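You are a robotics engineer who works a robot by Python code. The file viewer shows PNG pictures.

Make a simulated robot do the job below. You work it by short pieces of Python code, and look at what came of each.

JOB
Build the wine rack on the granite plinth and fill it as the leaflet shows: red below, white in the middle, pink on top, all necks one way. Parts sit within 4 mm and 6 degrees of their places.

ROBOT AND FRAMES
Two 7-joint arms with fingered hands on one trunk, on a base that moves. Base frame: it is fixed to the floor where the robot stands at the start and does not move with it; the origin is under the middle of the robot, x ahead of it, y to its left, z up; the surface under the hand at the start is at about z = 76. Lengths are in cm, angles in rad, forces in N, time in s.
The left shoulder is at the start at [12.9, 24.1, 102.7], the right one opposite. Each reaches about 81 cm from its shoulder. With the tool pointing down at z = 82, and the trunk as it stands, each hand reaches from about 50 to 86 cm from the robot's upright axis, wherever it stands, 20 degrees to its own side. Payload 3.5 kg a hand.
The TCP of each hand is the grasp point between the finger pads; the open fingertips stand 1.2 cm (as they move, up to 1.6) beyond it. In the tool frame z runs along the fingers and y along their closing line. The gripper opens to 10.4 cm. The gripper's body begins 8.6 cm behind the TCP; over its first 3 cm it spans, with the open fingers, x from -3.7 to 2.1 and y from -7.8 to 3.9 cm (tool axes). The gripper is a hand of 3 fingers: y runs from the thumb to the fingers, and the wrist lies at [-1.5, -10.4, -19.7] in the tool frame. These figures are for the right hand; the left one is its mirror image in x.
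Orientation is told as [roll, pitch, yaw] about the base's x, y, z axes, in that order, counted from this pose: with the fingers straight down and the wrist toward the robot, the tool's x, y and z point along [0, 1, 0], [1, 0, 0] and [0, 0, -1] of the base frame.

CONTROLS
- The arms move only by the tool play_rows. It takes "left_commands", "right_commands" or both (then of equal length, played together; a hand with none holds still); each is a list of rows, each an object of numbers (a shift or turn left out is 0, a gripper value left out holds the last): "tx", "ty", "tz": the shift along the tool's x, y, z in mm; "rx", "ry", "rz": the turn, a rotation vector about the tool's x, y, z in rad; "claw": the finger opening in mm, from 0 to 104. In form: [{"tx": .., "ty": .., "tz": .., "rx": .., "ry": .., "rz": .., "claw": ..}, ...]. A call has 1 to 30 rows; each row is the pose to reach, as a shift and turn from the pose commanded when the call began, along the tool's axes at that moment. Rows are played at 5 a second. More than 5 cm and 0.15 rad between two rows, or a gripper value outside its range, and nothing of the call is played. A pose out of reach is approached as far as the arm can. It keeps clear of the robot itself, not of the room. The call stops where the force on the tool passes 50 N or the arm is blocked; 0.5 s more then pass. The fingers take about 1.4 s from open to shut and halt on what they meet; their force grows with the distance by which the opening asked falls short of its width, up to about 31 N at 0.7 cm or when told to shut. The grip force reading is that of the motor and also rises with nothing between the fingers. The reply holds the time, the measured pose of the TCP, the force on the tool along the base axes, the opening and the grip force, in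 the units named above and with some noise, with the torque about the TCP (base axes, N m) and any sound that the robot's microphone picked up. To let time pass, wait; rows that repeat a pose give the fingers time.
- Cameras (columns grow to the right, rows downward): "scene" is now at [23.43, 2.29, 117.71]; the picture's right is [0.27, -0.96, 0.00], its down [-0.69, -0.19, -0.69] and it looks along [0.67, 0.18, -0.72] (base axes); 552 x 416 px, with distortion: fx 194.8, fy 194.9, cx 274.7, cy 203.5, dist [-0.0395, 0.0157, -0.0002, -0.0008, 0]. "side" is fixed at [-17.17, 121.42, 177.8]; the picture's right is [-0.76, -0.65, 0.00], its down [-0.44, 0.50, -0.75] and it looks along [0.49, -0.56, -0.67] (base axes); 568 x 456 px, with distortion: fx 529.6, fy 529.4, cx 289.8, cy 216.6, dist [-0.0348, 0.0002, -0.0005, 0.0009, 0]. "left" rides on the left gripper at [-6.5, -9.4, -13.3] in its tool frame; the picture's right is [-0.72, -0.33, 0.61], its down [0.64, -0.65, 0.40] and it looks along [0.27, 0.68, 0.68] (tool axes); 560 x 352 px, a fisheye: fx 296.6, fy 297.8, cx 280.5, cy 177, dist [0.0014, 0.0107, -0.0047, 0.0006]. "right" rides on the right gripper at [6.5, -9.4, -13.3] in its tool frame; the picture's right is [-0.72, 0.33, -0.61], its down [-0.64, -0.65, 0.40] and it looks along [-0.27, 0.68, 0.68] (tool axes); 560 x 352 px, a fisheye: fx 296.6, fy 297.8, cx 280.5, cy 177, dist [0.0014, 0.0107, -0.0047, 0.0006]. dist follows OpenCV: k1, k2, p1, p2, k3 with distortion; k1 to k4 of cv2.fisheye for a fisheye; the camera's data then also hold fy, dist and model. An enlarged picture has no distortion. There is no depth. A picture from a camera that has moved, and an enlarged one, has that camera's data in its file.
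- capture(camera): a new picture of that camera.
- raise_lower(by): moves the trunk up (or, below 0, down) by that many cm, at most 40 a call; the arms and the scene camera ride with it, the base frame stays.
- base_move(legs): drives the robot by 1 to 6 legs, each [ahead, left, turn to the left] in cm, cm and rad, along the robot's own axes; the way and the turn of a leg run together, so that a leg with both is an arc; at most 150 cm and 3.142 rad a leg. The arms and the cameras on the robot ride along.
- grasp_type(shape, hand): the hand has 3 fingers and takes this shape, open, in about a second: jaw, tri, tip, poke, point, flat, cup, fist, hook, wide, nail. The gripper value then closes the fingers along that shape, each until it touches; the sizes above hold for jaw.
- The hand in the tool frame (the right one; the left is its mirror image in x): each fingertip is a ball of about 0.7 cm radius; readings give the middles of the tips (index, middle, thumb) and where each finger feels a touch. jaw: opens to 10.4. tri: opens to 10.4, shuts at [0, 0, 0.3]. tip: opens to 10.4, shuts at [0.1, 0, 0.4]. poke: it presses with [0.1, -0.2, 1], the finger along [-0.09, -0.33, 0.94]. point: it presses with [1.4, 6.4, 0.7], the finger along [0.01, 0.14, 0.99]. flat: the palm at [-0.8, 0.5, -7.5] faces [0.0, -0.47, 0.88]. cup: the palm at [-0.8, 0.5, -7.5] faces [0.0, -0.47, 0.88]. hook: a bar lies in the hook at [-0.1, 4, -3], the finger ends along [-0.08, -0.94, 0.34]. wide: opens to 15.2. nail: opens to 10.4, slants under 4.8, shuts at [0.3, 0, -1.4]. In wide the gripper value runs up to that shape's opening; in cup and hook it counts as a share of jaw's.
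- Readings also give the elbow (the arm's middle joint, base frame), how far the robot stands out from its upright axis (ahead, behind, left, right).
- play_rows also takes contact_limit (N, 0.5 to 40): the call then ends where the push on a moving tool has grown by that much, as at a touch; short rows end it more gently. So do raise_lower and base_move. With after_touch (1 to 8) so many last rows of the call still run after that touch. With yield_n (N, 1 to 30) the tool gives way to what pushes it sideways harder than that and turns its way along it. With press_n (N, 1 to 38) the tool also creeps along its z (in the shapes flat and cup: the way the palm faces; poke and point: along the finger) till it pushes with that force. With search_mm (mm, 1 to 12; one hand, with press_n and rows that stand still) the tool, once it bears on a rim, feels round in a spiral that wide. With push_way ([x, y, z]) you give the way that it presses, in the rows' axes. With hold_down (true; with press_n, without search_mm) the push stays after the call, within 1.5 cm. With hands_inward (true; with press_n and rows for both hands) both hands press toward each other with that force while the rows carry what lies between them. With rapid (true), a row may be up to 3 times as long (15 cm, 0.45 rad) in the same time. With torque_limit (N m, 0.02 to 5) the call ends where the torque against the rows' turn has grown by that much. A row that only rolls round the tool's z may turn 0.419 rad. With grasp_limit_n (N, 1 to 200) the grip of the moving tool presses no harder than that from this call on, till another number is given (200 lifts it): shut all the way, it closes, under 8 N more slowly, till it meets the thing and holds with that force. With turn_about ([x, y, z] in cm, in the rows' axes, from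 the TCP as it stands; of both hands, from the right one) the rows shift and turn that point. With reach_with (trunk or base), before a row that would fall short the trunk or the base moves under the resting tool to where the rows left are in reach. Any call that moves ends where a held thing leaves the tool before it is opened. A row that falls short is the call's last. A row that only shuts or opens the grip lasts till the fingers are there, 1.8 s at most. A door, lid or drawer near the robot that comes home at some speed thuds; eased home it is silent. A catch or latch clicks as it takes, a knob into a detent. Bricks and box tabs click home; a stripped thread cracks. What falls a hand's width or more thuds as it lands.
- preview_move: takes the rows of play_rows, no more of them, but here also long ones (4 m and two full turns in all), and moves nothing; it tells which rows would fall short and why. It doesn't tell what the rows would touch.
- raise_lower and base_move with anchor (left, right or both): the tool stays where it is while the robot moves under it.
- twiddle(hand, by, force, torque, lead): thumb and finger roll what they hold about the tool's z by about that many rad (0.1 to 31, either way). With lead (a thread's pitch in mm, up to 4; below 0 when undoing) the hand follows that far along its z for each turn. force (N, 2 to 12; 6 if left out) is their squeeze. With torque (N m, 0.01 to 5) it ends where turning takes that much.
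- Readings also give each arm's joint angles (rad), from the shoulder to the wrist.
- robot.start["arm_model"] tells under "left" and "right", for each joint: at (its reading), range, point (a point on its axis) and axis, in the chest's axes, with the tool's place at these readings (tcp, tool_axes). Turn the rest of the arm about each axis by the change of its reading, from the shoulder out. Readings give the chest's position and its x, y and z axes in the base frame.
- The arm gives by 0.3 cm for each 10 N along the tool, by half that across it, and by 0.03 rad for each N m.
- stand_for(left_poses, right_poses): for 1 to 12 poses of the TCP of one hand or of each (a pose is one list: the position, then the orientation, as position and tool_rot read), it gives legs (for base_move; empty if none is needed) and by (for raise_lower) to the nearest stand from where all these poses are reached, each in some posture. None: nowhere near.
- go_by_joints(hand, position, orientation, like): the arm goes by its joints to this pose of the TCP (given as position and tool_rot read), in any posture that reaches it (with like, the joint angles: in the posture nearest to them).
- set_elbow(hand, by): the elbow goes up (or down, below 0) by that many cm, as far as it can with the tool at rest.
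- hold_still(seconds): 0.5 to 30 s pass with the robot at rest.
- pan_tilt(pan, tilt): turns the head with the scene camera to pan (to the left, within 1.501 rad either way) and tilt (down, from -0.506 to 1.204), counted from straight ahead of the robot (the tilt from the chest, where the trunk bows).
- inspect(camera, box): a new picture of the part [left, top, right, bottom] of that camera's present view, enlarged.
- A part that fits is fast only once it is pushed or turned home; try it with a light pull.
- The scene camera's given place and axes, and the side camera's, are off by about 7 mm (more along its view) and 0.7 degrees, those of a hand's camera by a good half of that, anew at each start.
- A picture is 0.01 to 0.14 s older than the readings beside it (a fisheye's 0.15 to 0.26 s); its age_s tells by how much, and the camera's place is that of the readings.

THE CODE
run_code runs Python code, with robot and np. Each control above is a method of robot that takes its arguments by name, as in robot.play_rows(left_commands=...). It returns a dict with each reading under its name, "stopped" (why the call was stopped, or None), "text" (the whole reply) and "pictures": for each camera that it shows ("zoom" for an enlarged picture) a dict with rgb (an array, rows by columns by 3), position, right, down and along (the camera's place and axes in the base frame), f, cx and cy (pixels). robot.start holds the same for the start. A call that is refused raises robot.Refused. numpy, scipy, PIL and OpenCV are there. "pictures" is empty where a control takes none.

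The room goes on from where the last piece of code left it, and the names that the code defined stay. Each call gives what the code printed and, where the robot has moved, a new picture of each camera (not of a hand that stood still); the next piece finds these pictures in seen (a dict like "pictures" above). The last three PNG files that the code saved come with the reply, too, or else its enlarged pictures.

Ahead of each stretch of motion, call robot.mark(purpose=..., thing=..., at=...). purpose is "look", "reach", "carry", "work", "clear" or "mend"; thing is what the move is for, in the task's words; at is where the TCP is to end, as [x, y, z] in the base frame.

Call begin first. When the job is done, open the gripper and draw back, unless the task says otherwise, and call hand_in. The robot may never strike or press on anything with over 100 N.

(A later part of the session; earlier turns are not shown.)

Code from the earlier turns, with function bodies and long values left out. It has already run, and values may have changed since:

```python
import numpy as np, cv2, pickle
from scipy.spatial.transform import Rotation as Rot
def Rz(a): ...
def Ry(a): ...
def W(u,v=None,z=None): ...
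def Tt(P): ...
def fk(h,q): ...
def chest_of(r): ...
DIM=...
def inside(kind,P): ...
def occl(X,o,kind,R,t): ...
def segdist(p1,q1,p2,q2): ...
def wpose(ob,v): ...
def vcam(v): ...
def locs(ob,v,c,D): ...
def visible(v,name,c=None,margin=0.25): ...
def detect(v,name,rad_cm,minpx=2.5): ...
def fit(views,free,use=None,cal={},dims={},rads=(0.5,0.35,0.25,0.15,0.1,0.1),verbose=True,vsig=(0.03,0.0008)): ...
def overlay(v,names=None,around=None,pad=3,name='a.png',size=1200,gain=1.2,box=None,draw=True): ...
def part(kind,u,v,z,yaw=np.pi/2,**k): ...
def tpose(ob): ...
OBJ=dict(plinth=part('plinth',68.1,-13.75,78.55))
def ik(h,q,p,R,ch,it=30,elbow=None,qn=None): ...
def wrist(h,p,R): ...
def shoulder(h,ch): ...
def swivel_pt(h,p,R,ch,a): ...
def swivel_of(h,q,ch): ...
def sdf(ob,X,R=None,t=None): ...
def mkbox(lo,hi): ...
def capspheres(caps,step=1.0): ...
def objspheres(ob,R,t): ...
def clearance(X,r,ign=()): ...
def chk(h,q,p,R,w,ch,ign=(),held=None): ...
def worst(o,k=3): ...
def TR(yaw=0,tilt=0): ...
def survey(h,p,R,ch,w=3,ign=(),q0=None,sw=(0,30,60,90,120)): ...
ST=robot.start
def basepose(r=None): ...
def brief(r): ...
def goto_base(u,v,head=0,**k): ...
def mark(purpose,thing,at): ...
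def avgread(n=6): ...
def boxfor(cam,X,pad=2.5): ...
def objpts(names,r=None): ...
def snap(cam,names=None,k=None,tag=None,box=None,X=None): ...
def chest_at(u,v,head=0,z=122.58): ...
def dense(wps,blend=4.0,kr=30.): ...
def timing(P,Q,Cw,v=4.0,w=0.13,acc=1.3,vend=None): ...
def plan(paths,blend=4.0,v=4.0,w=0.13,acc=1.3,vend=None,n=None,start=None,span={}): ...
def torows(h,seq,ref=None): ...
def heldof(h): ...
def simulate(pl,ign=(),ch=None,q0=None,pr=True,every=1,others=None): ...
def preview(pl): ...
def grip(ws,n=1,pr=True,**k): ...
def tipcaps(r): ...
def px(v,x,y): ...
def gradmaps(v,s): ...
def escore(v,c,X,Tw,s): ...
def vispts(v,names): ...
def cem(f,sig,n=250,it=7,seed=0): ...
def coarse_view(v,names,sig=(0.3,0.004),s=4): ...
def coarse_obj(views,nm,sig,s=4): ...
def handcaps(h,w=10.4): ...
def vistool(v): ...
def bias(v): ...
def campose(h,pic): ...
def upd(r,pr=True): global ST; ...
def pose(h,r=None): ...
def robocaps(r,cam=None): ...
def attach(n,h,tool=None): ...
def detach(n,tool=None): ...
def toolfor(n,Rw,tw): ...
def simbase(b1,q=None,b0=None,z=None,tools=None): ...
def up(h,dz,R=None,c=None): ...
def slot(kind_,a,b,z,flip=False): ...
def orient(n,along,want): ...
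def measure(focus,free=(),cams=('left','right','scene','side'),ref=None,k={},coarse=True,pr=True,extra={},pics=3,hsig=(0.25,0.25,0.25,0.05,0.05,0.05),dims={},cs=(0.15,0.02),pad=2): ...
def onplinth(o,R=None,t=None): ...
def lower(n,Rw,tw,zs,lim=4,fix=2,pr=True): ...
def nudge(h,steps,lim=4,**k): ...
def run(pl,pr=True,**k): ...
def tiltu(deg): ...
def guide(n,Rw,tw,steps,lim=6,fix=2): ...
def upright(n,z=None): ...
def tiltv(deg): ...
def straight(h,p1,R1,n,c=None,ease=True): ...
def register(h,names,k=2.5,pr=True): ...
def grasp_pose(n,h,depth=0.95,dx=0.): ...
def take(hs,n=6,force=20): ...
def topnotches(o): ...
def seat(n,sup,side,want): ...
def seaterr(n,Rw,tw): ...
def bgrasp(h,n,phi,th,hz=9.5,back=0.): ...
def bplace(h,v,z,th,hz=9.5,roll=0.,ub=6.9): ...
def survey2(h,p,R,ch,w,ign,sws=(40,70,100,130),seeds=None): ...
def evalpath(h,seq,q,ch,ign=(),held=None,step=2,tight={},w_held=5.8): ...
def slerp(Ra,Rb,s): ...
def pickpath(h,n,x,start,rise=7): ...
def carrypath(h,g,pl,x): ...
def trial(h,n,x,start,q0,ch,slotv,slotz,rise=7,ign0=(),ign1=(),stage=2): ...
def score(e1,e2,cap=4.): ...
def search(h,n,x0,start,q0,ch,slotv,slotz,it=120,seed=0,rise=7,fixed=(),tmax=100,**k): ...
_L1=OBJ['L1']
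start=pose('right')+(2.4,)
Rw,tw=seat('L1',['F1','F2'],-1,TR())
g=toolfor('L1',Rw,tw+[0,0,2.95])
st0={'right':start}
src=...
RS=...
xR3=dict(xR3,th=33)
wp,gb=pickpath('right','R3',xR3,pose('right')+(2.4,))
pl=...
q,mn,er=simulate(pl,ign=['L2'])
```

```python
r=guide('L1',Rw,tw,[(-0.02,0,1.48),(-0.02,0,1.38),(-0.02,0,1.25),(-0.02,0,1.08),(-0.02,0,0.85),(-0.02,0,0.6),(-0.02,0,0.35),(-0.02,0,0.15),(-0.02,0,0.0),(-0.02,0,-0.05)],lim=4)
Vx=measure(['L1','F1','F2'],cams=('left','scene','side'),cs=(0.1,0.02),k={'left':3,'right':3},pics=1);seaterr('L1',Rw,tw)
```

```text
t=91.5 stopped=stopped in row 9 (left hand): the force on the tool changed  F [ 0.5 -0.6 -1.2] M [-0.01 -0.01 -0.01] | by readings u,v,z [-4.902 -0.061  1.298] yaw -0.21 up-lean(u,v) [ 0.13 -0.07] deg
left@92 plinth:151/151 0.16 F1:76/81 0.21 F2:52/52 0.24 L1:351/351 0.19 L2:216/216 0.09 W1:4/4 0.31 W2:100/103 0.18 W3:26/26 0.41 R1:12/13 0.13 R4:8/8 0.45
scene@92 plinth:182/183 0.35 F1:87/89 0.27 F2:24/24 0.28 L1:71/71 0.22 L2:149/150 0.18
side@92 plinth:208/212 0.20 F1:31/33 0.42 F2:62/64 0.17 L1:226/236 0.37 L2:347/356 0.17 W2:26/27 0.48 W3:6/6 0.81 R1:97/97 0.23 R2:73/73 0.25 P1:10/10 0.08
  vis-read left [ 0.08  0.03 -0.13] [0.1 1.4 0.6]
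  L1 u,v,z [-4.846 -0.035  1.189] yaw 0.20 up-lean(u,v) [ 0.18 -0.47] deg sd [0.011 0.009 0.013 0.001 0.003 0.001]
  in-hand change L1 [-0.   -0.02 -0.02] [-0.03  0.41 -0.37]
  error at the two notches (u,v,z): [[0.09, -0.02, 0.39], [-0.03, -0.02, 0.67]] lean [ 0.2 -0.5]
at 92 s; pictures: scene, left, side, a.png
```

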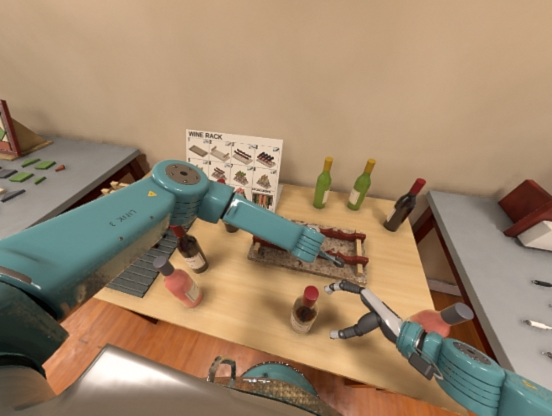

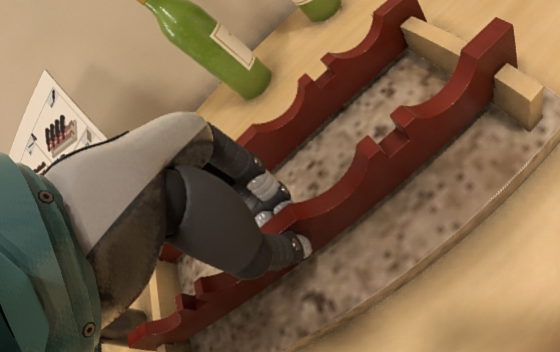

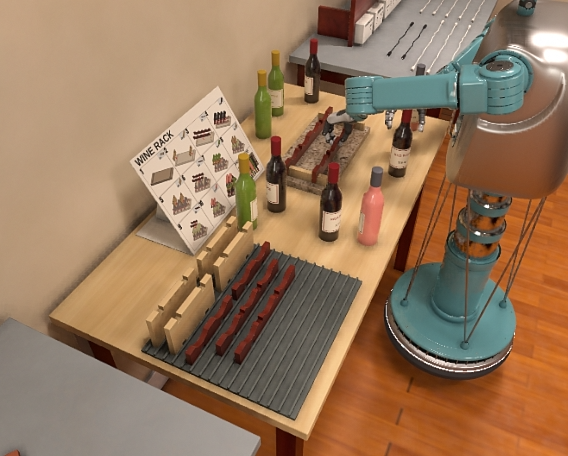

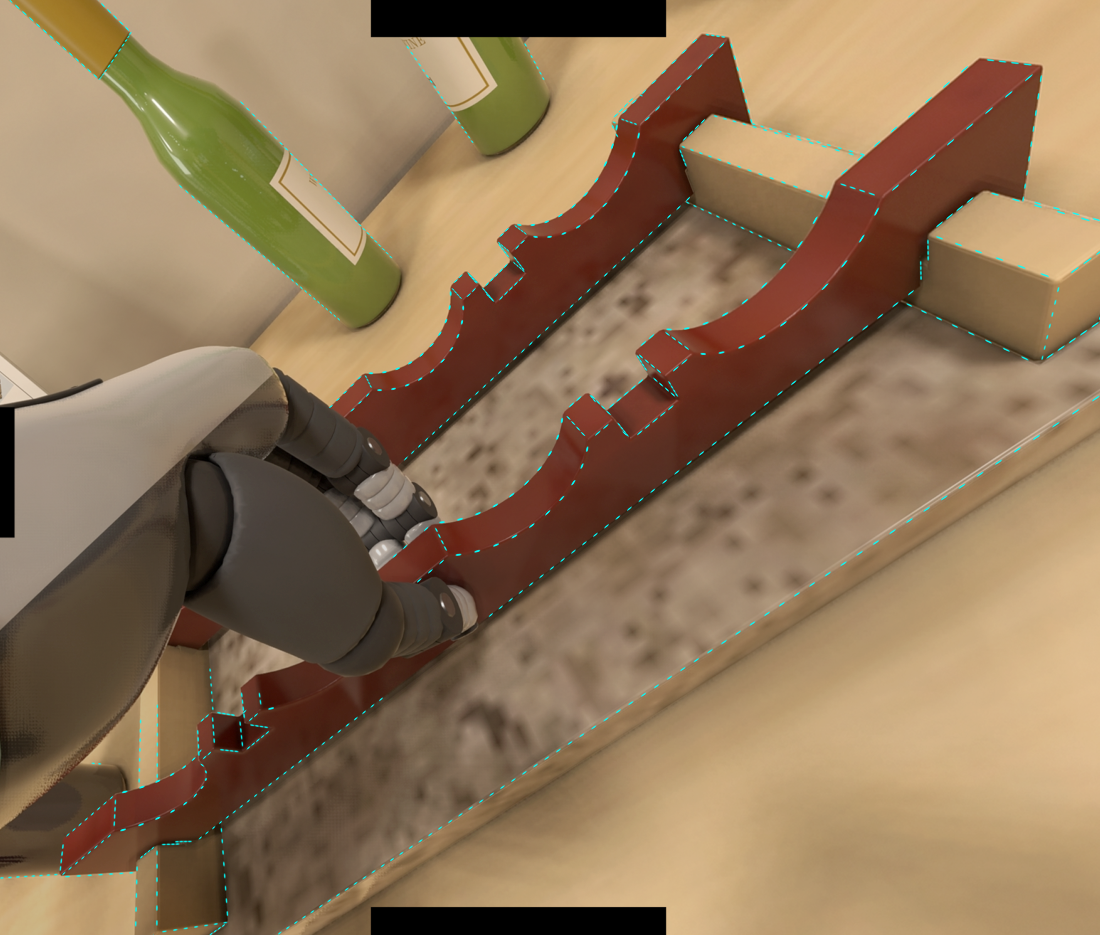

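```python
r=guide('L1',Rw,tw,[(0.02,0,0.36),(0.02,0,0.2),(0.02,0,0.08),(0.02,0,0.0)],lim=5)
Vx=measure(['L1','F1','F2'],cams=('left','scene','side'),cs=(0.05,0.01),k={'left':3,'right':3},pics=1);seaterr('L1',Rw,tw)
```

```text
t=92.8 stopped= F [-0.1 -0.7  0.6] M [ 0.01 -0.   -0.01] | by readings u,v,z [-4.858  0.046  0.819] yaw 0.09 up-lean(u,v) [-0.44 -0.1 ] deg
left@93 plinth:153/153 0.15 F1:77/80 0.27 F2:50/50 0.16 L1:348/348 0.16 L2:216/217 0.11 W2:96/101 0.22 W3:26/26 0.47 R1:13/13 0.42 R4:8/8 0.56
scene@93 plinth:176/179 0.35 F1:90/91 0.28 F2:21/21 0.39 L1:90/92 0.14 L2:159/160 0.19
side@93 plinth:205/208 0.21 F1:32/35 0.38 F2:62/64 0.19 L1:228/230 0.16 L2:353/362 0.17 W2:26/27 0.46 W3:6/6 0.73 R1:97/97 0.24 R2:73/73 0.28 P1:10/10 0.13
  vis-read left [ 0.07 -0.03 -0.11] [ 0.1 -0.2  1.7]
  L1 u,v,z [-4.795  0.012  0.705] yaw 0.14 up-lean(u,v) [ 0.01 -0.16] deg sd [0.011 0.009 0.013 0.001 0.003 0.001]
  in-hand change L1 [ 0.   -0.01  0.  ] [0.45 0.05 0.05]
  error at the two notches (u,v,z): [[0.12, 0.03, -0.0], [0.04, 0.03, 0.09]] lean [ 0.  -0.2]
at 93 s; pictures: scene, left, side, a.png
```

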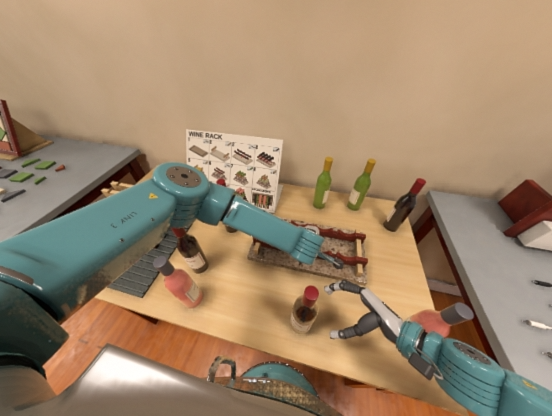

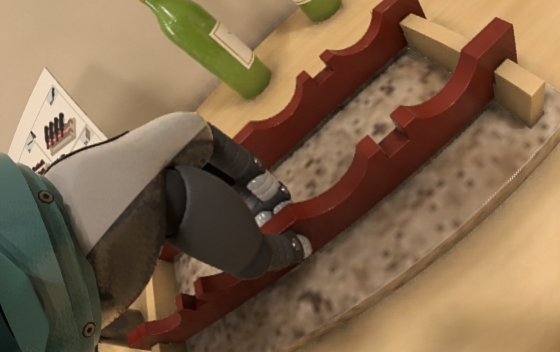

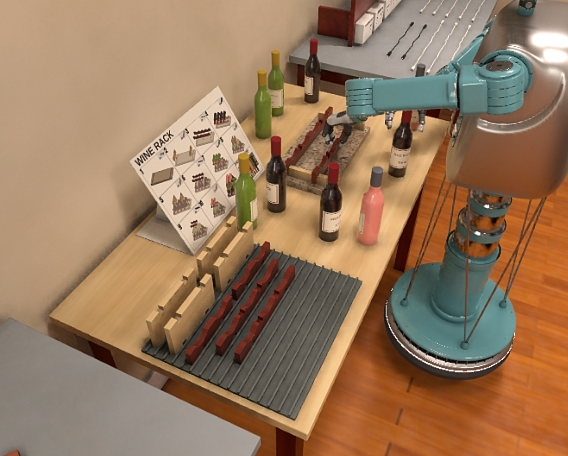

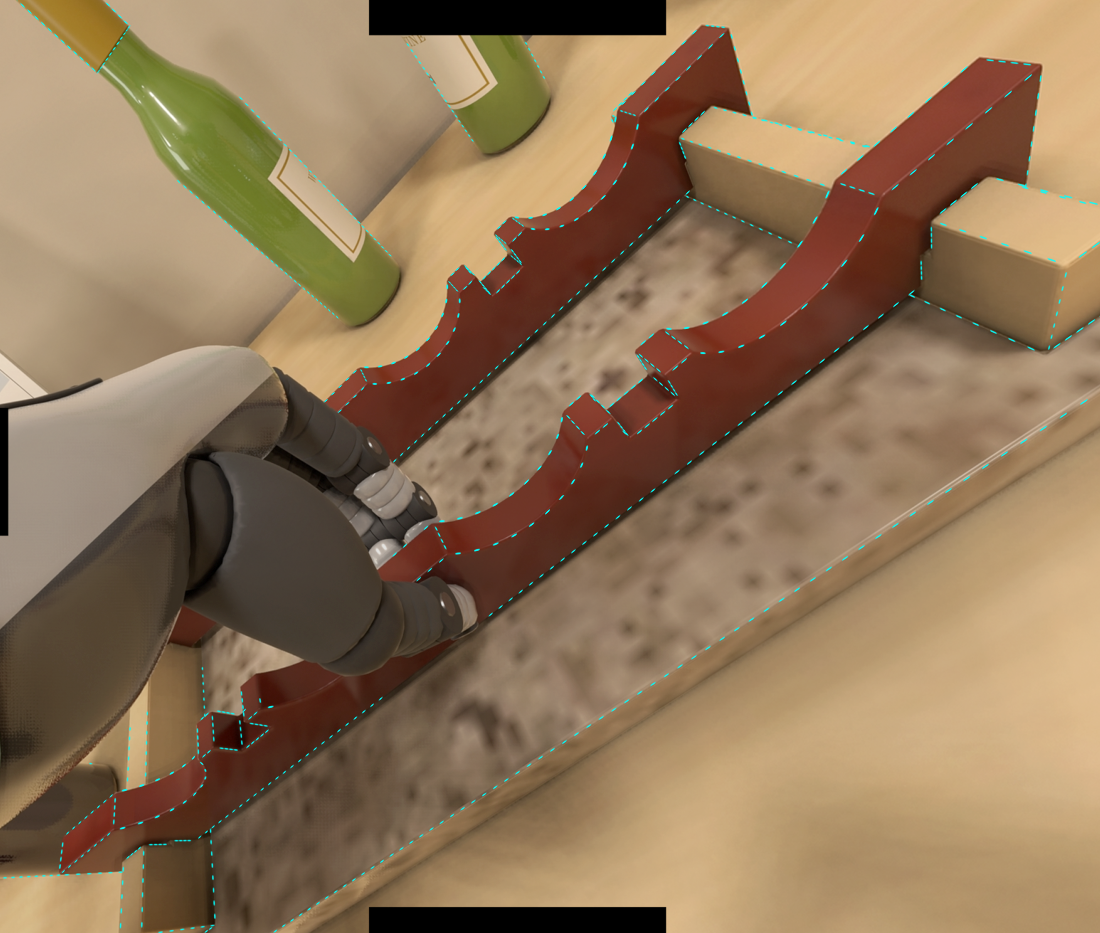

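```python
lib=r'''
UB=7.1
def lying(v,z):
    A=OBJ['plinth']['R']@Rz(-np.pi/2);return dict(kind='bottle',R=A@Ry(-np.pi/2),t=OBJ['plinth']['t']+A@np.array([UB,v,z]))
import contextlib
@contextlib.contextmanager
def pretend(**k):
    old=dict(OBJ)
    for n,o in k.items():
        if o is None: OBJ.pop(n)
        else: OBJ[n]=o
    try: yield
    finally: OBJ.clear();OBJ.update(old)
'''
open('lib20.py','w').write(lib); exec(lib)
detach('L1');upright('L1',0.70);upright('L2',0.70)
ZR=0.70+DIM['Hr']-DIM['cd']+DIM['br'];print(ZR);P_=DIM['p']
startL=pose('left')+(2.4,)
with pretend(R3=lying(-P_/2,ZR)):
    RS=[search('left','R2',dict(phi=ph,v1=[-2,6,16],roll=11,v2=[0,0,16.],lift=12),startL,ST['left_joint angles'],chest_of(ST),P_/2,ZR,it=500,ign0=['L1','R3'],seed=sd_,rise=12) for sd_,ph in enumerate((-60,-80,-95))]
xR2,E2=max(RS,key=lambda r:score(*r[1]))
```

```text
6.218921652401379
R2 left score 3.5 {'phi': -64.05, 'th': 23.47, 'v1': [-0.45, 7.42, 20.82], 's1': 0.59, 'lift': 12, 'over': 6.65, 's2': 0.5, 'v2': [0.0, 0.0, 16.0], 'r2': [0.08, -0.02, 0.08], 'roll': 11.42}
    {'ok': np.True_, 'err': 0.01, 'q': [1.18, 1.37, -2.33, 1.74, 1.45, 0.87, 1.1], 'clr': 2.5, 'who': 'th3-R2@16/26', 'dq': 0.26, 'rows': 26, 'mg': 0.24, 'mgp': 0.05, 'sw': 150.32}
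    {'ok': np.True_, 'err': 0.01, 'q': [1.56, 0.48, -2.22, 1.51, 0.82, 0.07, 0.13], 'clr': 2.52, 'who': 'th2-P1@0/25', 'dq': 0.15, 'rows': 25, 'mg': 0.35, 'mgp': 0.21, 'sw': 118.44}
R2 left score 4.7 {'phi': -72.74, 'th': 19.09, 'v1': [-2.87, 8.79, 13.85], 's1': 0.85, 'lift': 8.48, 'over': 5.0, 's2': 0.47, 'v2': [4.94, -3.69, 4.01], 'r2': [-0.04, -0.06, -0.17], 'roll': 14.0}
    {'ok': np.True_, 'err': 0.01, 'q': [1.16, 1.31, -2.32, 1.56, 1.19, 0.96, 1.38], 'clr': 2.43, 'who': 'th3-R2@14/24', 'dq': 0.25, 'rows': 24, 'mg': 0.25, 'mgp': 0.12, 'sw': 152.37}
    {'ok': np.True_, 'err': 0.01, 'q': [1.54, 0.48, -2.19, 1.44, 0.21, 0.18, 0.77], 'clr': 2.95, 'who': 'th2-P1@0/22', 'dq': 0.12, 'rows': 22, 'mg': 0.38, 'mgp': 0.25, 'sw': 117.67}
R2 left score 0.8 {'phi': -81.83, 'th': 31.35, 'v1': [-16.16, 14.16, 6.77], 's1': 0.94, 'lift': 3.0, 'over': 5.0, 's2': 0.65, 'v2': [2.42, 0.64, 16.95], 'r2': [-0.69, 0.04, 0.22], 'roll': 12.11}
    {'ok': np.True_, 'err': 0.05, 'q': [0.92, 1.43, -1.84, 1.62, 0.75, 0.62, 1.55], 'clr': 1.04, 'who': 'th2-P1@12/25', 'dq': 0.28, 'rows': 25, 'mg': 0.73, 'mgp': 0.0, 'sw': 135.73}
    {'ok': np.True_, 'err': 0.01, 'q': [1.34, 0.6, -1.93, 1.59, 0.26, -0.1, 0.38], 'clr': 2.97, 'who': 'load-L1@21/22', 'dq': 0.16, 'rows': 22, 'mg': 0.64, 'mgp': 0.52, 'sw': 102.35}
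at 93 s; pictures: none, as the robot has not moved
```

```python
v=register('right',['R3','L1','F2','P1','R2'],k=2)
keep=ST['pose_right']
mark('clear','near long rail',up('left',12)[0])
grip({'left':2.4},pr=False);ST['pose_right']=keep
wpL,gL=pickpath('left','R2',xR2,pose('left')+(2.4,),rise=12);gR=bgrasp('right','R3',xR3['phi'],xR3['th'])
pl=plan({'left':wpL,'right':[gR]},blend=6,vend=0.6,span={'right':(0.55,1)})
q,mn,er=simulate(pl,ign=['L1']);preview(pl)
if min(d for d,i in mn.values())>0.6 and max(er.values())<0.2:
    mark('reach','red bottle (front)',gR[0]);r=run(pl)
```

```text
right@93 plinth:52/53 0.46 F2:74/74 0.20 L1:151/153 0.32 L2:92/94 0.22 M1:199/204 0.51 M2:65/67 0.69 B2:42/43 0.41 B4:42/42 0.75 W1:33/33 0.30 W2:53/57 0.43 W3:39/40 0.47 R1:56/57 0.82 R2:133/137 0.50 R3:112/113 0.29 P1:135/138 0.44
  vis-read right [ 0.05 -0.33 -0.19] [-2.   0.5 -2.6]
rows 21 | r.th3-R3 1.0@20, r.idx3-R3 1.3@16, l.th1-R2 2.2@13, l.th3-R2 2.4@16, l-r 2.7@0, l.th3-plinth 3.2@0, r.wrist-P2 3.2@0, l.wrist-R3 3.4@0, l.idx3-R2 3.5@18
   left ikerr 0.01 end [ 1.2   1.43 -2.34  1.46  0.99  1.04  1.59] sw 154 margin [1.31 0.55 0.23 0.12 1.87 0.72 1.01] maxstep 0.25
   right ikerr 0.01 end [ 0.42  0.88 -1.32  2.13 -0.22 -0.33  2.01] sw 70 margin [1.57 1.28 1.25 0.27 2.64 1.68 0.95] maxstep 0.04
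preview: every row is in reach
left fingertips at the last pose, as now bent (base frame): [[42.3, 40.8, 88.4], [41.9, 41.3, 86.8], [38.8, 38.9, 87.9]]
right fingertips at the last pose, as now bent (base frame): [[49.3, -0.3, 86.2], [49.8, -1.2, 84.8], [41.0, -4.9, 85.8]]
t=98.7 stopped=None base [ 14.088 -13.572  -0.006] chest [ 17.327 -13.816 124.05 ]
  left [49.82 27.6  87.96] [-70.6  -0.1  17. ] w 7.91 gf 0.1 F [0.1 0.2 0.5] sw 150 el [ 24.  40. 119.] [ 1.01  1.45 -2.11  1.46  0.94  1.    1.62]
  right [ 42.91 -15.37  85.95] [56.8  0.1  9.8] w 8.28 gf 0.0 F [ 0.5 -0.5  0.5] sw 69 el [ 26. -59. 103.] [ 0.41  0.87 -1.31  2.14 -0.2  -0.34  1.99]
   miss left [ 0.14  0.01 -0.09] [ 6.1  0.5 -4.7]
   miss right [-0.02  0.21  0.07] [-3.5  1.  -4. ]
at 99 s; pictures: scene, right, left, side, 682_zoom.png, 683_zoom.png, 684_zoom.png
```

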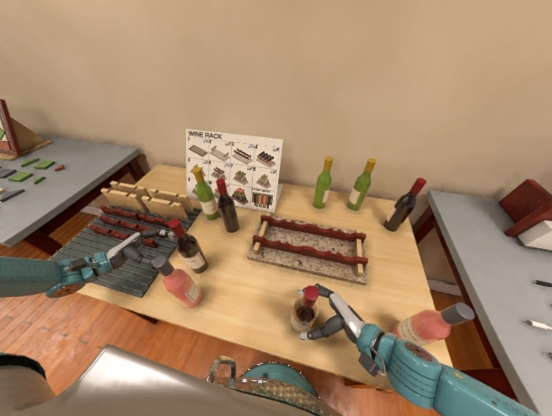

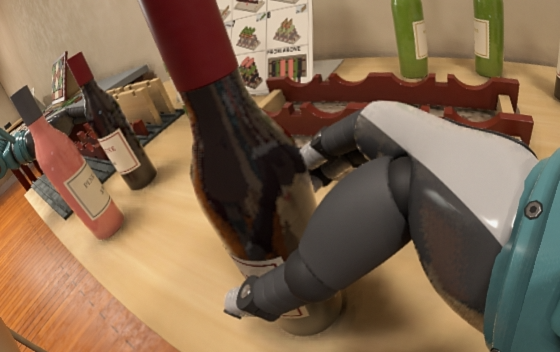

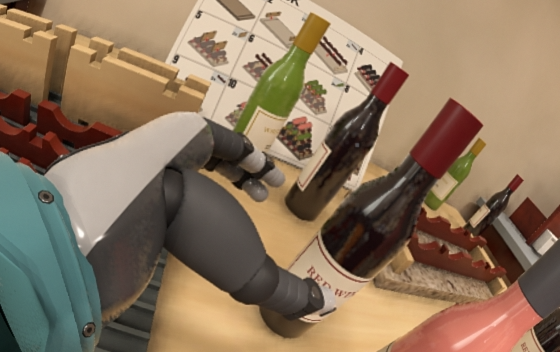

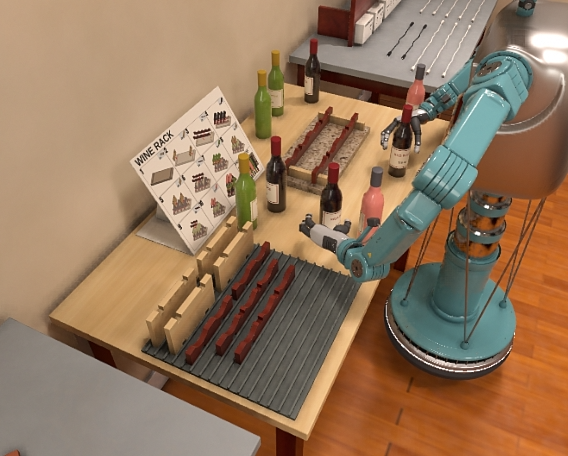

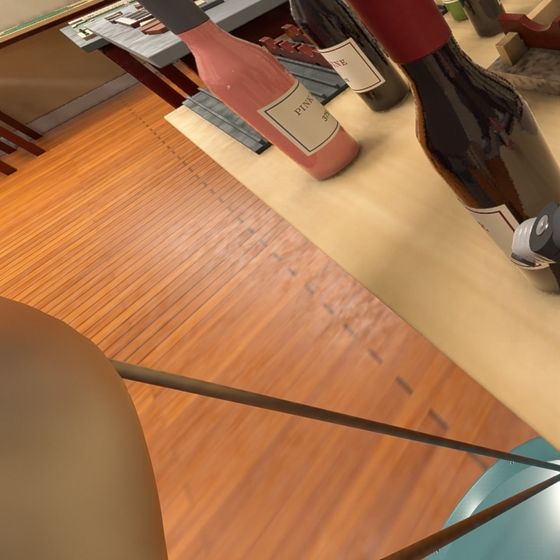

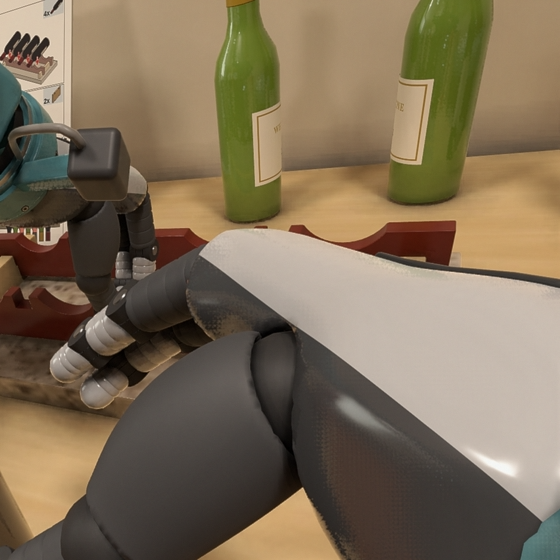

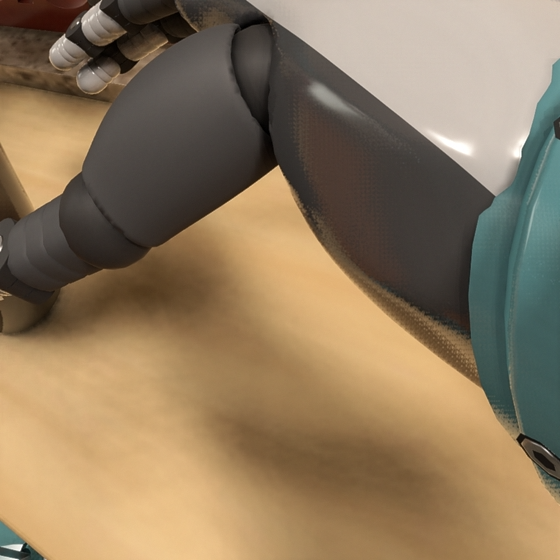

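```python
UP=[.15,.15,.03,.001,.001,.01]
Vx=measure(['L1','L2','F1','F2','R3'],free=['L1','L2','F1','F2','R3'],cams=('scene','side','right'),extra={**{n:UP for n in('L1','L2','F1','F2')},'R3':[.2,.2,.02,1e-4,1e-4,1e-6]},k={'right':2.5},pics=3)
p,R=pose('right');o=OBJ['R3'];print('bottle axis at grasp height in tool frame',R.T@(o['t']+[0,0,9.5]-p))
```

```text
scene@99 plinth:279/282 0.29 F1:81/83 0.27 F2:82/82 0.31 L1:424/431 0.20 L2:423/432 0.18 R3:138/138 0.13
side@99 plinth:216/221 0.21 F1:80/90 0.24 F2:56/57 0.25 L1:386/389 0.16 L2:369/373 0.22 W2:31/31 0.53 W3:10/10 0.55 R1:97/97 0.23 R2:73/73 0.22 R3:139/139 0.30 P1:73/73 0.17 P2:3/3 0.41
right@99 plinth:11/12 0.12 F1:11/20 0.07 F2:24/24 0.31 L1:153/156 0.20 L2:400/405 0.17 M1:15/15 0.24 S1:47/52 0.34 B1:151/152 0.51 B3:155/155 0.52 B4:60/60 0.60 W1:31/31 0.16 W2:113/118 0.42 W3:66/70 0.44 R2:57/58 0.66 R3:63/63 0.08 R4:25/29 0.10 P1:17/17 0.55
  vis-read right [ 0.06 -0.19 -0.08] [-0.5  0.2 -0.8]
  L1 u,v,z [-4.834  0.027  0.752] yaw 0.05 up-lean(u,v) [ 0.16 -0.02] deg sd [0.012 0.012 0.012 0.001 0.001 0.001]
  L2 u,v,z [ 4.719 -0.027  0.738] yaw 0.06 up-lean(u,v) [0.09 0.  ] deg sd [0.012 0.011 0.012 0.001 0.001 0.001]
  F1 u,v,z [ -0.03  -17.009  -1.148] yaw 0.02 up-lean(u,v) [0.05 0.04] deg sd [0.023 0.016 0.021 0.001 0.001 0.002]
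  F2 u,v,z [-0.047 16.992 -1.154] yaw -0.17 up-lean(u,v) [0.02 0.02] deg sd [0.026 0.019 0.016 0.001 0.001 0.003]
  R3 u,v,z [-25.281  -1.258  -2.029] axis [0. 0. 1.] sd [0.013 0.018 0.014 0.    0.    0.   ]
bottle axis at grasp height in tool frame [-0.068 -0.081  0.384]
at 99 s; pictures: a.png, b.png, c.png
```

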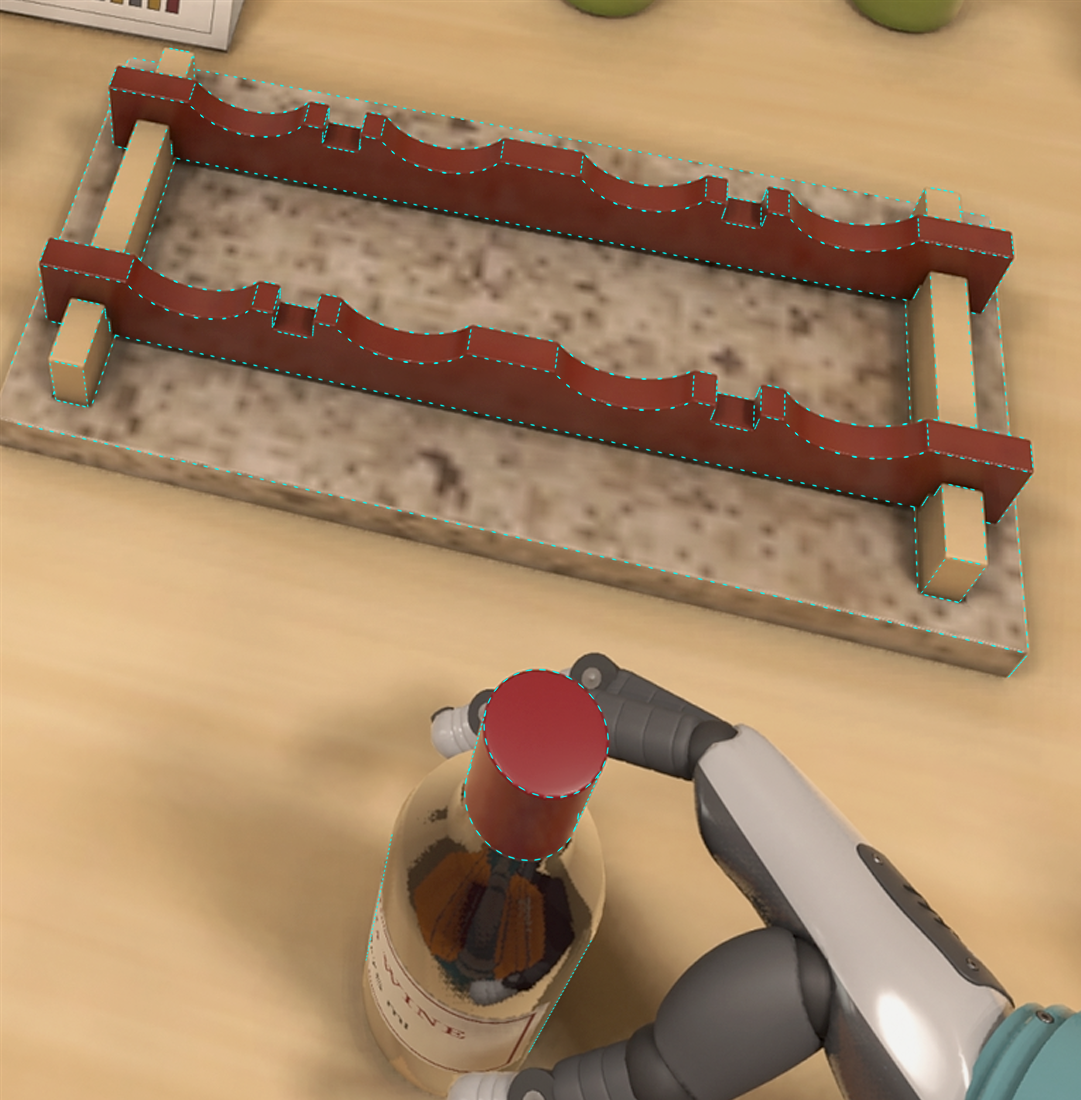

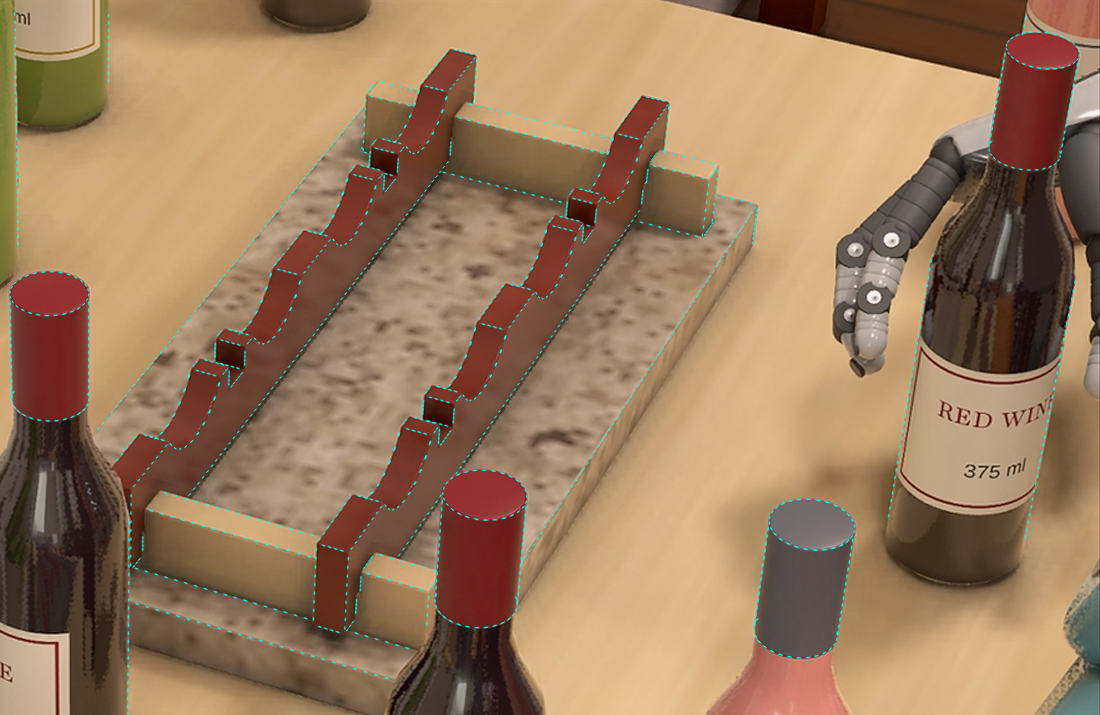

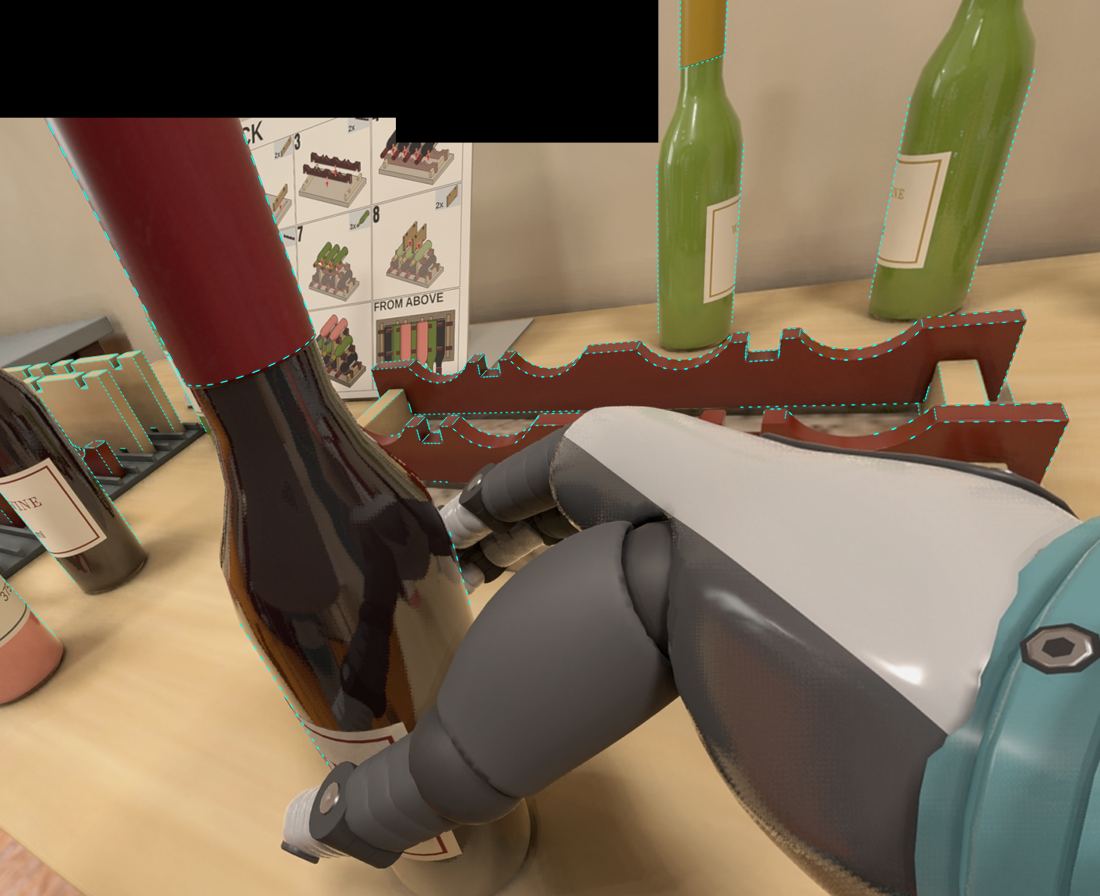

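```python
for n in('L1','L2'): upright(n,0.745)
for n in('F1','F2'): upright(n,-1.14)
ZR=0.745+DIM['Hr']-DIM['cd']+DIM['br'];keep=pose('right')
mark('reach','red bottle (front)',keep[0])
r=grip({'right':0},grasp_limit_n=200);attach('R3','right',keep)
mark('carry','red bottle (front)',bplace('right',-P_/2,ZR,33,ub=UB)[0])
r=run(plan({'right':[up('right',3.5)]},v=2,acc=0.7));print(r['right_moment'],r['right_fingertips'],r.get('right_touch'))
Vx=measure(['R3'],cams=('right','scene','side'),k={'right':2.5},cs=(0.2,0.03),pics=3)
```

```text
t=100.7 stopped=None base [ 14.088 -13.572  -0.006] chest [ 17.327 -13.816 124.05 ]
  left [49.82 27.57 87.96] [-70.5  -0.   17. ] w 7.91 gf 0.1 F [-0.3 -0.4  0.7] sw 150 el [ 24.  40. 119.] [ 1.01  1.45 -2.11  1.46  0.94  1.    1.62]
  right [ 42.97 -15.38  85.98] [56.8  0.1  9.8] w 5.29 gf 30.6 F [-0.6  1.   0.1] sw 69 el [ 26. -59. 103.] [ 0.41  0.87 -1.31  2.14 -0.2  -0.34  1.99]
   tips right [[0.59, 3.17, 0.35], [-1.07, 3.3, 0.37], [0.02, -3.59, 0.28]] [('right_touch', [[0.45, 2.69, 0.27], [-0.98, 2.75, 0.43], [-0.06, -3.09, 0.33]])]
t=102.3 stopped=None base [ 14.088 -13.572  -0.006] chest [ 17.274 -13.781 123.96 ]
  left [49.76 27.51 87.82] [-71.1   0.   17. ] w 7.91 gf 0.1 F [ 0.3 -0.5  0. ] sw 151 el [ 24.  40. 119.] [ 1.01  1.44 -2.11  1.45  0.94  1.02  1.62]
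  right [ 42.89 -15.35  89.39] [56.7  0.   9.9] w 4.47 gf 31.6 F [ 0.1 -0.2 -7.2] sw 71 el [ 27. -60. 105.] [ 0.5   0.92 -1.36  2.26 -0.14 -0.43  2.  ]
   miss right [-0.08  0.03 -0.09] [-1.5 -1.   1.3]
[0.03, -0.03, 0.03] [[0.62, 2.97, 0.34], [-1.23, 3.21, 0.32], [-0.08, -3.45, 0.28]] [[0.48, 2.66, 0.2], [-1.18, 2.8, 0.38], [-0.2, -3.0, 0.2]]
right@102 plinth:3/3 0.18 F2:13/13 0.32 L1:31/31 0.19 L2:160/160 0.22 M1:87/87 0.28 M2:72/72 0.31 S1:50/52 0.25 B1:165/165 0.40 B2:9/9 0.40 B3:163/163 0.54 B4:88/88 0.59 W1:62/66 0.42 R2:84/85 0.51 R3:65/65 0.12 P1:38/40 0.35
scene@102 R3:114/115 0.18
side@102 R3:120/121 0.25
  vis-read right [ 0.1  -0.17  0.  ] [ 1.3  0.7 -2.1]
  R3 u,v,z [-25.232  -1.      1.324] axis [-0.    -0.04   0.999] sd [0.025 0.042 0.022 0.002 0.002 0.05 ]
  in-hand change R3 [-0.02  0.05  0.26] [ 3.91  2.25 -3.09]
at 102 s; pictures: scene, right, side, a.png, b.png, c.png
```

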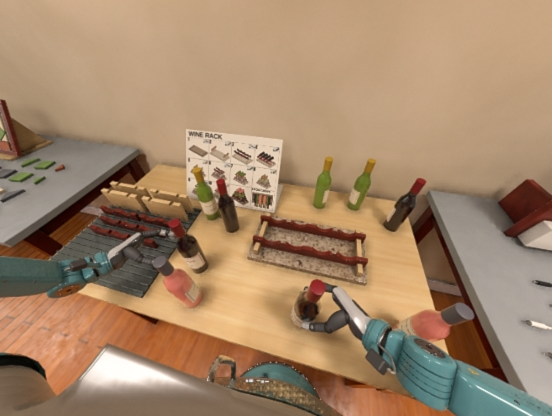

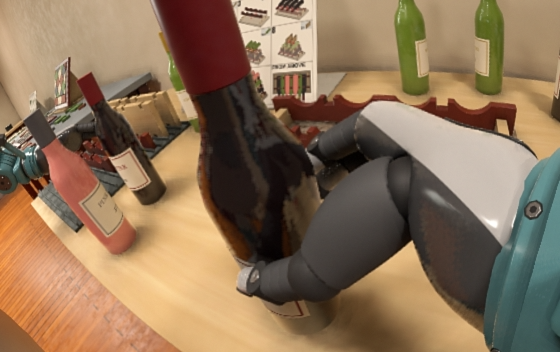

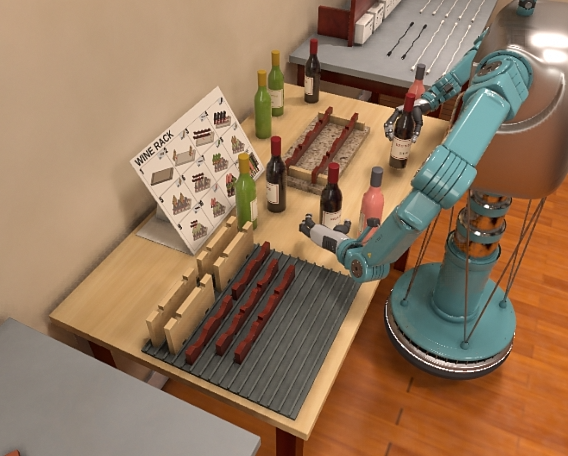

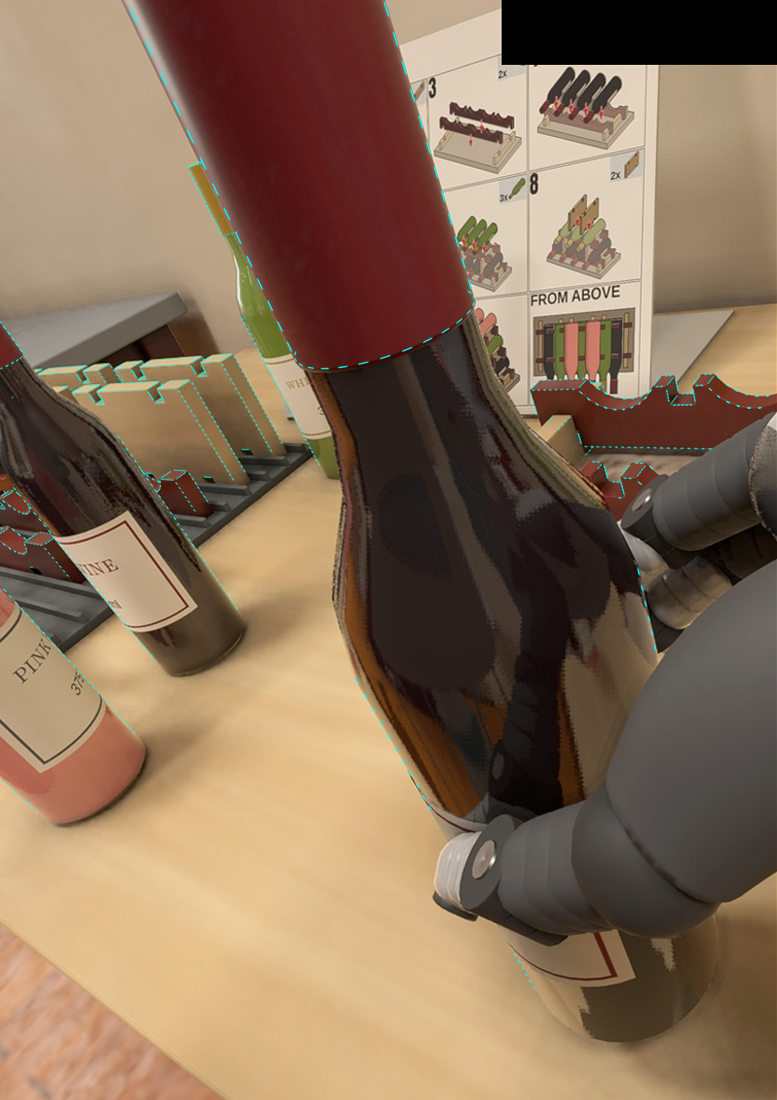

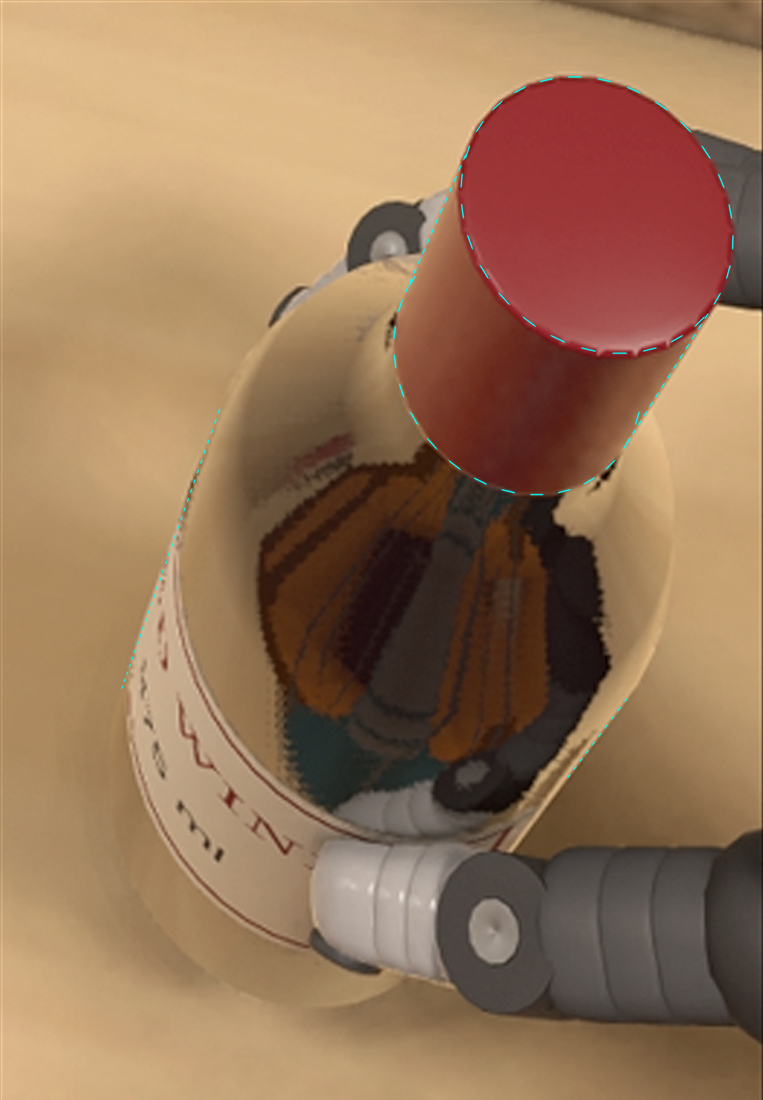

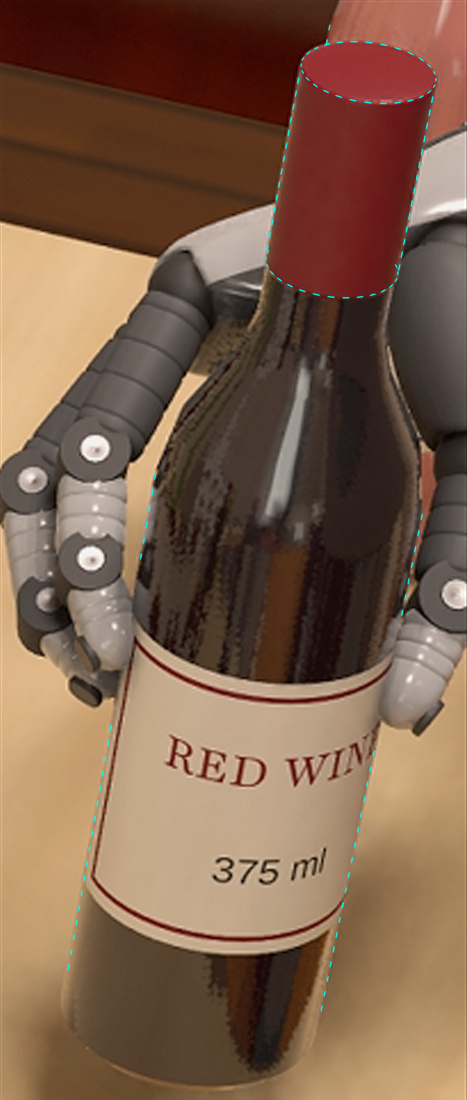

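```python
lib=r'''
def btool(n,v,z,Rnom,ub=None):
    o=OBJ[n];T=lying(v,z);a=Rnom@o['R'][:,2];b=T['R'][:,2];ax=np.cross(a,b);R=Rot.from_rotvec(ax/(np.linalg.norm(ax)+1e-12)*np.arccos(np.clip(a@b,-1,1))).as_matrix()@Rnom
    return T['t']-R@o['t'],R
def bottle_err(n,v,z):
    o=OBJ[n];R,t=(o['R'],o['t']) if not o.get('hand') else wpose(o,{'tool':{o['hand']:pose(o['hand'])}});T=lying(v,z)
    print('  bottle error at rear rail',Tt(t+R[:,2]*2.3-T['t']-T['R'][:,2]*2.3).round(2),'front rail',Tt(t+R[:,2]*11.9-T['t']-T['R'][:,2]*11.9).round(2))
def carry(h,n,x,v,z,hover=2.2,lifted=0.,extra={},span={},speed=3.3):
    g=pose(h);g0=(g[0]-[0,0,lifted],g[1]);pl=btool(n,v,z,bplace(h,v,z,x['th'],roll=x['roll'],ub=UB)[1]);wp=carrypath(h,g0,pl,x)[:-1]+[(pl[0]+[0,0,hover],pl[1])]
    if lifted>=x['lift']-0.5: wp=wp[1:]
    return plan({h:wp,**extra},blend=5,v=speed,w=0.115,acc=0.9,vend=0.5,span=span),pl
'''
open('lib21.py','w').write(lib); exec(lib)
pl,gp=carry('right','R3',xR3,-P_/2,ZR,hover=2.8,lifted=3.4)
q,mn,er=simulate(pl)
if min(d for d,i in mn.values())>1.0 and max(er.values())<0.2:
    mark('carry','red bottle (front)',gp[0]);r=run(pl);print(Tt(r['right_moment']),r['right_fingertips'],r.get('right_touch'))
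    Vx=measure(['R3','L1','L2'],cams=('right','scene','side'),k={'right':2.5},cs=(0.3,0.05),pics=3,hsig=(.5,.5,.5,.1,.1,.1));bottle_err('R3',-P_/2,ZR)
```

```text
rows 23 | r.load-L1 2.0@22, r.load-L2 2.1@22, r.th3-L1 3.2@22, r-body 3.6@0, r.load-table 3.7@0, r.fore-P2 3.9@3, r.load-plinth 6.2@22, r.mid3-L2 6.7@22, r.th3-L2 7.0@21
   right ikerr 0.01 end [ 1.56  0.52 -2.11  1.73  0.2  -0.31  0.53] sw 110 margin [1.15 0.92 0.43 0.17 2.12 1.52 1.02] maxstep 0.15
t=107.3 stopped=None base [ 14.088 -13.572  -0.006] chest [ 17.359 -13.847 123.85 ]
  left [49.78 27.52 87.81] [-71.1   0.1  17.1] w 7.91 gf 0.1 F [-0.  -0.1 -0.9] sw 151 el [ 24.  40. 119.] [ 1.07  1.44 -2.18  1.46  0.95  1.02  1.61]
  right [ 65.14 -18.12  87.38] [-35.2  -3.2  89.9] w 4.25 gf 31.1 F [ 0.3  0.4 -6.9] sw 110 el [ 46. -51. 119.] [ 1.56  0.52 -2.11  1.74  0.21 -0.31  0.52]
   miss right [-0.14  0.08  0.08] [3.  3.9 5.6]
[ 0.012  0.08  -0.02 ] [[0.73, 3.01, 0.37], [-1.08, 3.11, 0.41], [-0.05, -3.49, 0.33]] [[0.58, 2.63, 0.27], [-1.13, 2.74, 0.47], [-0.13, -3.12, 0.28]]
right@107 plinth:68/68 0.09 F1:17/18 0.39 F2:6/6 0.46 L1:214/214 0.20 L2:133/133 0.17 M2:24/24 0.21 S1:145/145 0.29 S2:135/137 0.39 B1:179/179 0.42 B2:158/158 0.43 B3:135/135 0.47 B4:116/116 0.47 W2:28/28 0.24 R1:58/61 0.44 R3:68/70 0.21
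scene@107 plinth:186/191 0.28 F1:23/25 0.58 F2:82/82 0.25 L1:317/352 0.17 L2:213/220 0.20 R3:92/101 0.36
side@107 plinth:166/166 0.19 F2:56/57 0.25 L1:276/281 0.18 L2:250/263 0.20 W3:10/10 0.57 R1:51/51 0.23 R2:73/73 0.17 R3:123/126 0.41 P1:57/57 0.16
  vis-read right [0.04 0.07 0.14] [ 1.6 -1.   0.7]
  R3 u,v,z [ 6.876 -3.973  7.905] axis [-0.992 -0.01   0.126] sd [0.015 0.024 0.021 0.095 0.028 0.013]
  in-hand change R3 [ 0.89 -0.01  1.03] [ 1.07  7.05 -0.59]
  bottle error at rear rail [-0.21  0.26  1.93] front rail [-0.13  0.17  3.14]
at 107 s; pictures: scene, right, side, a.png, b.png, c.png
```

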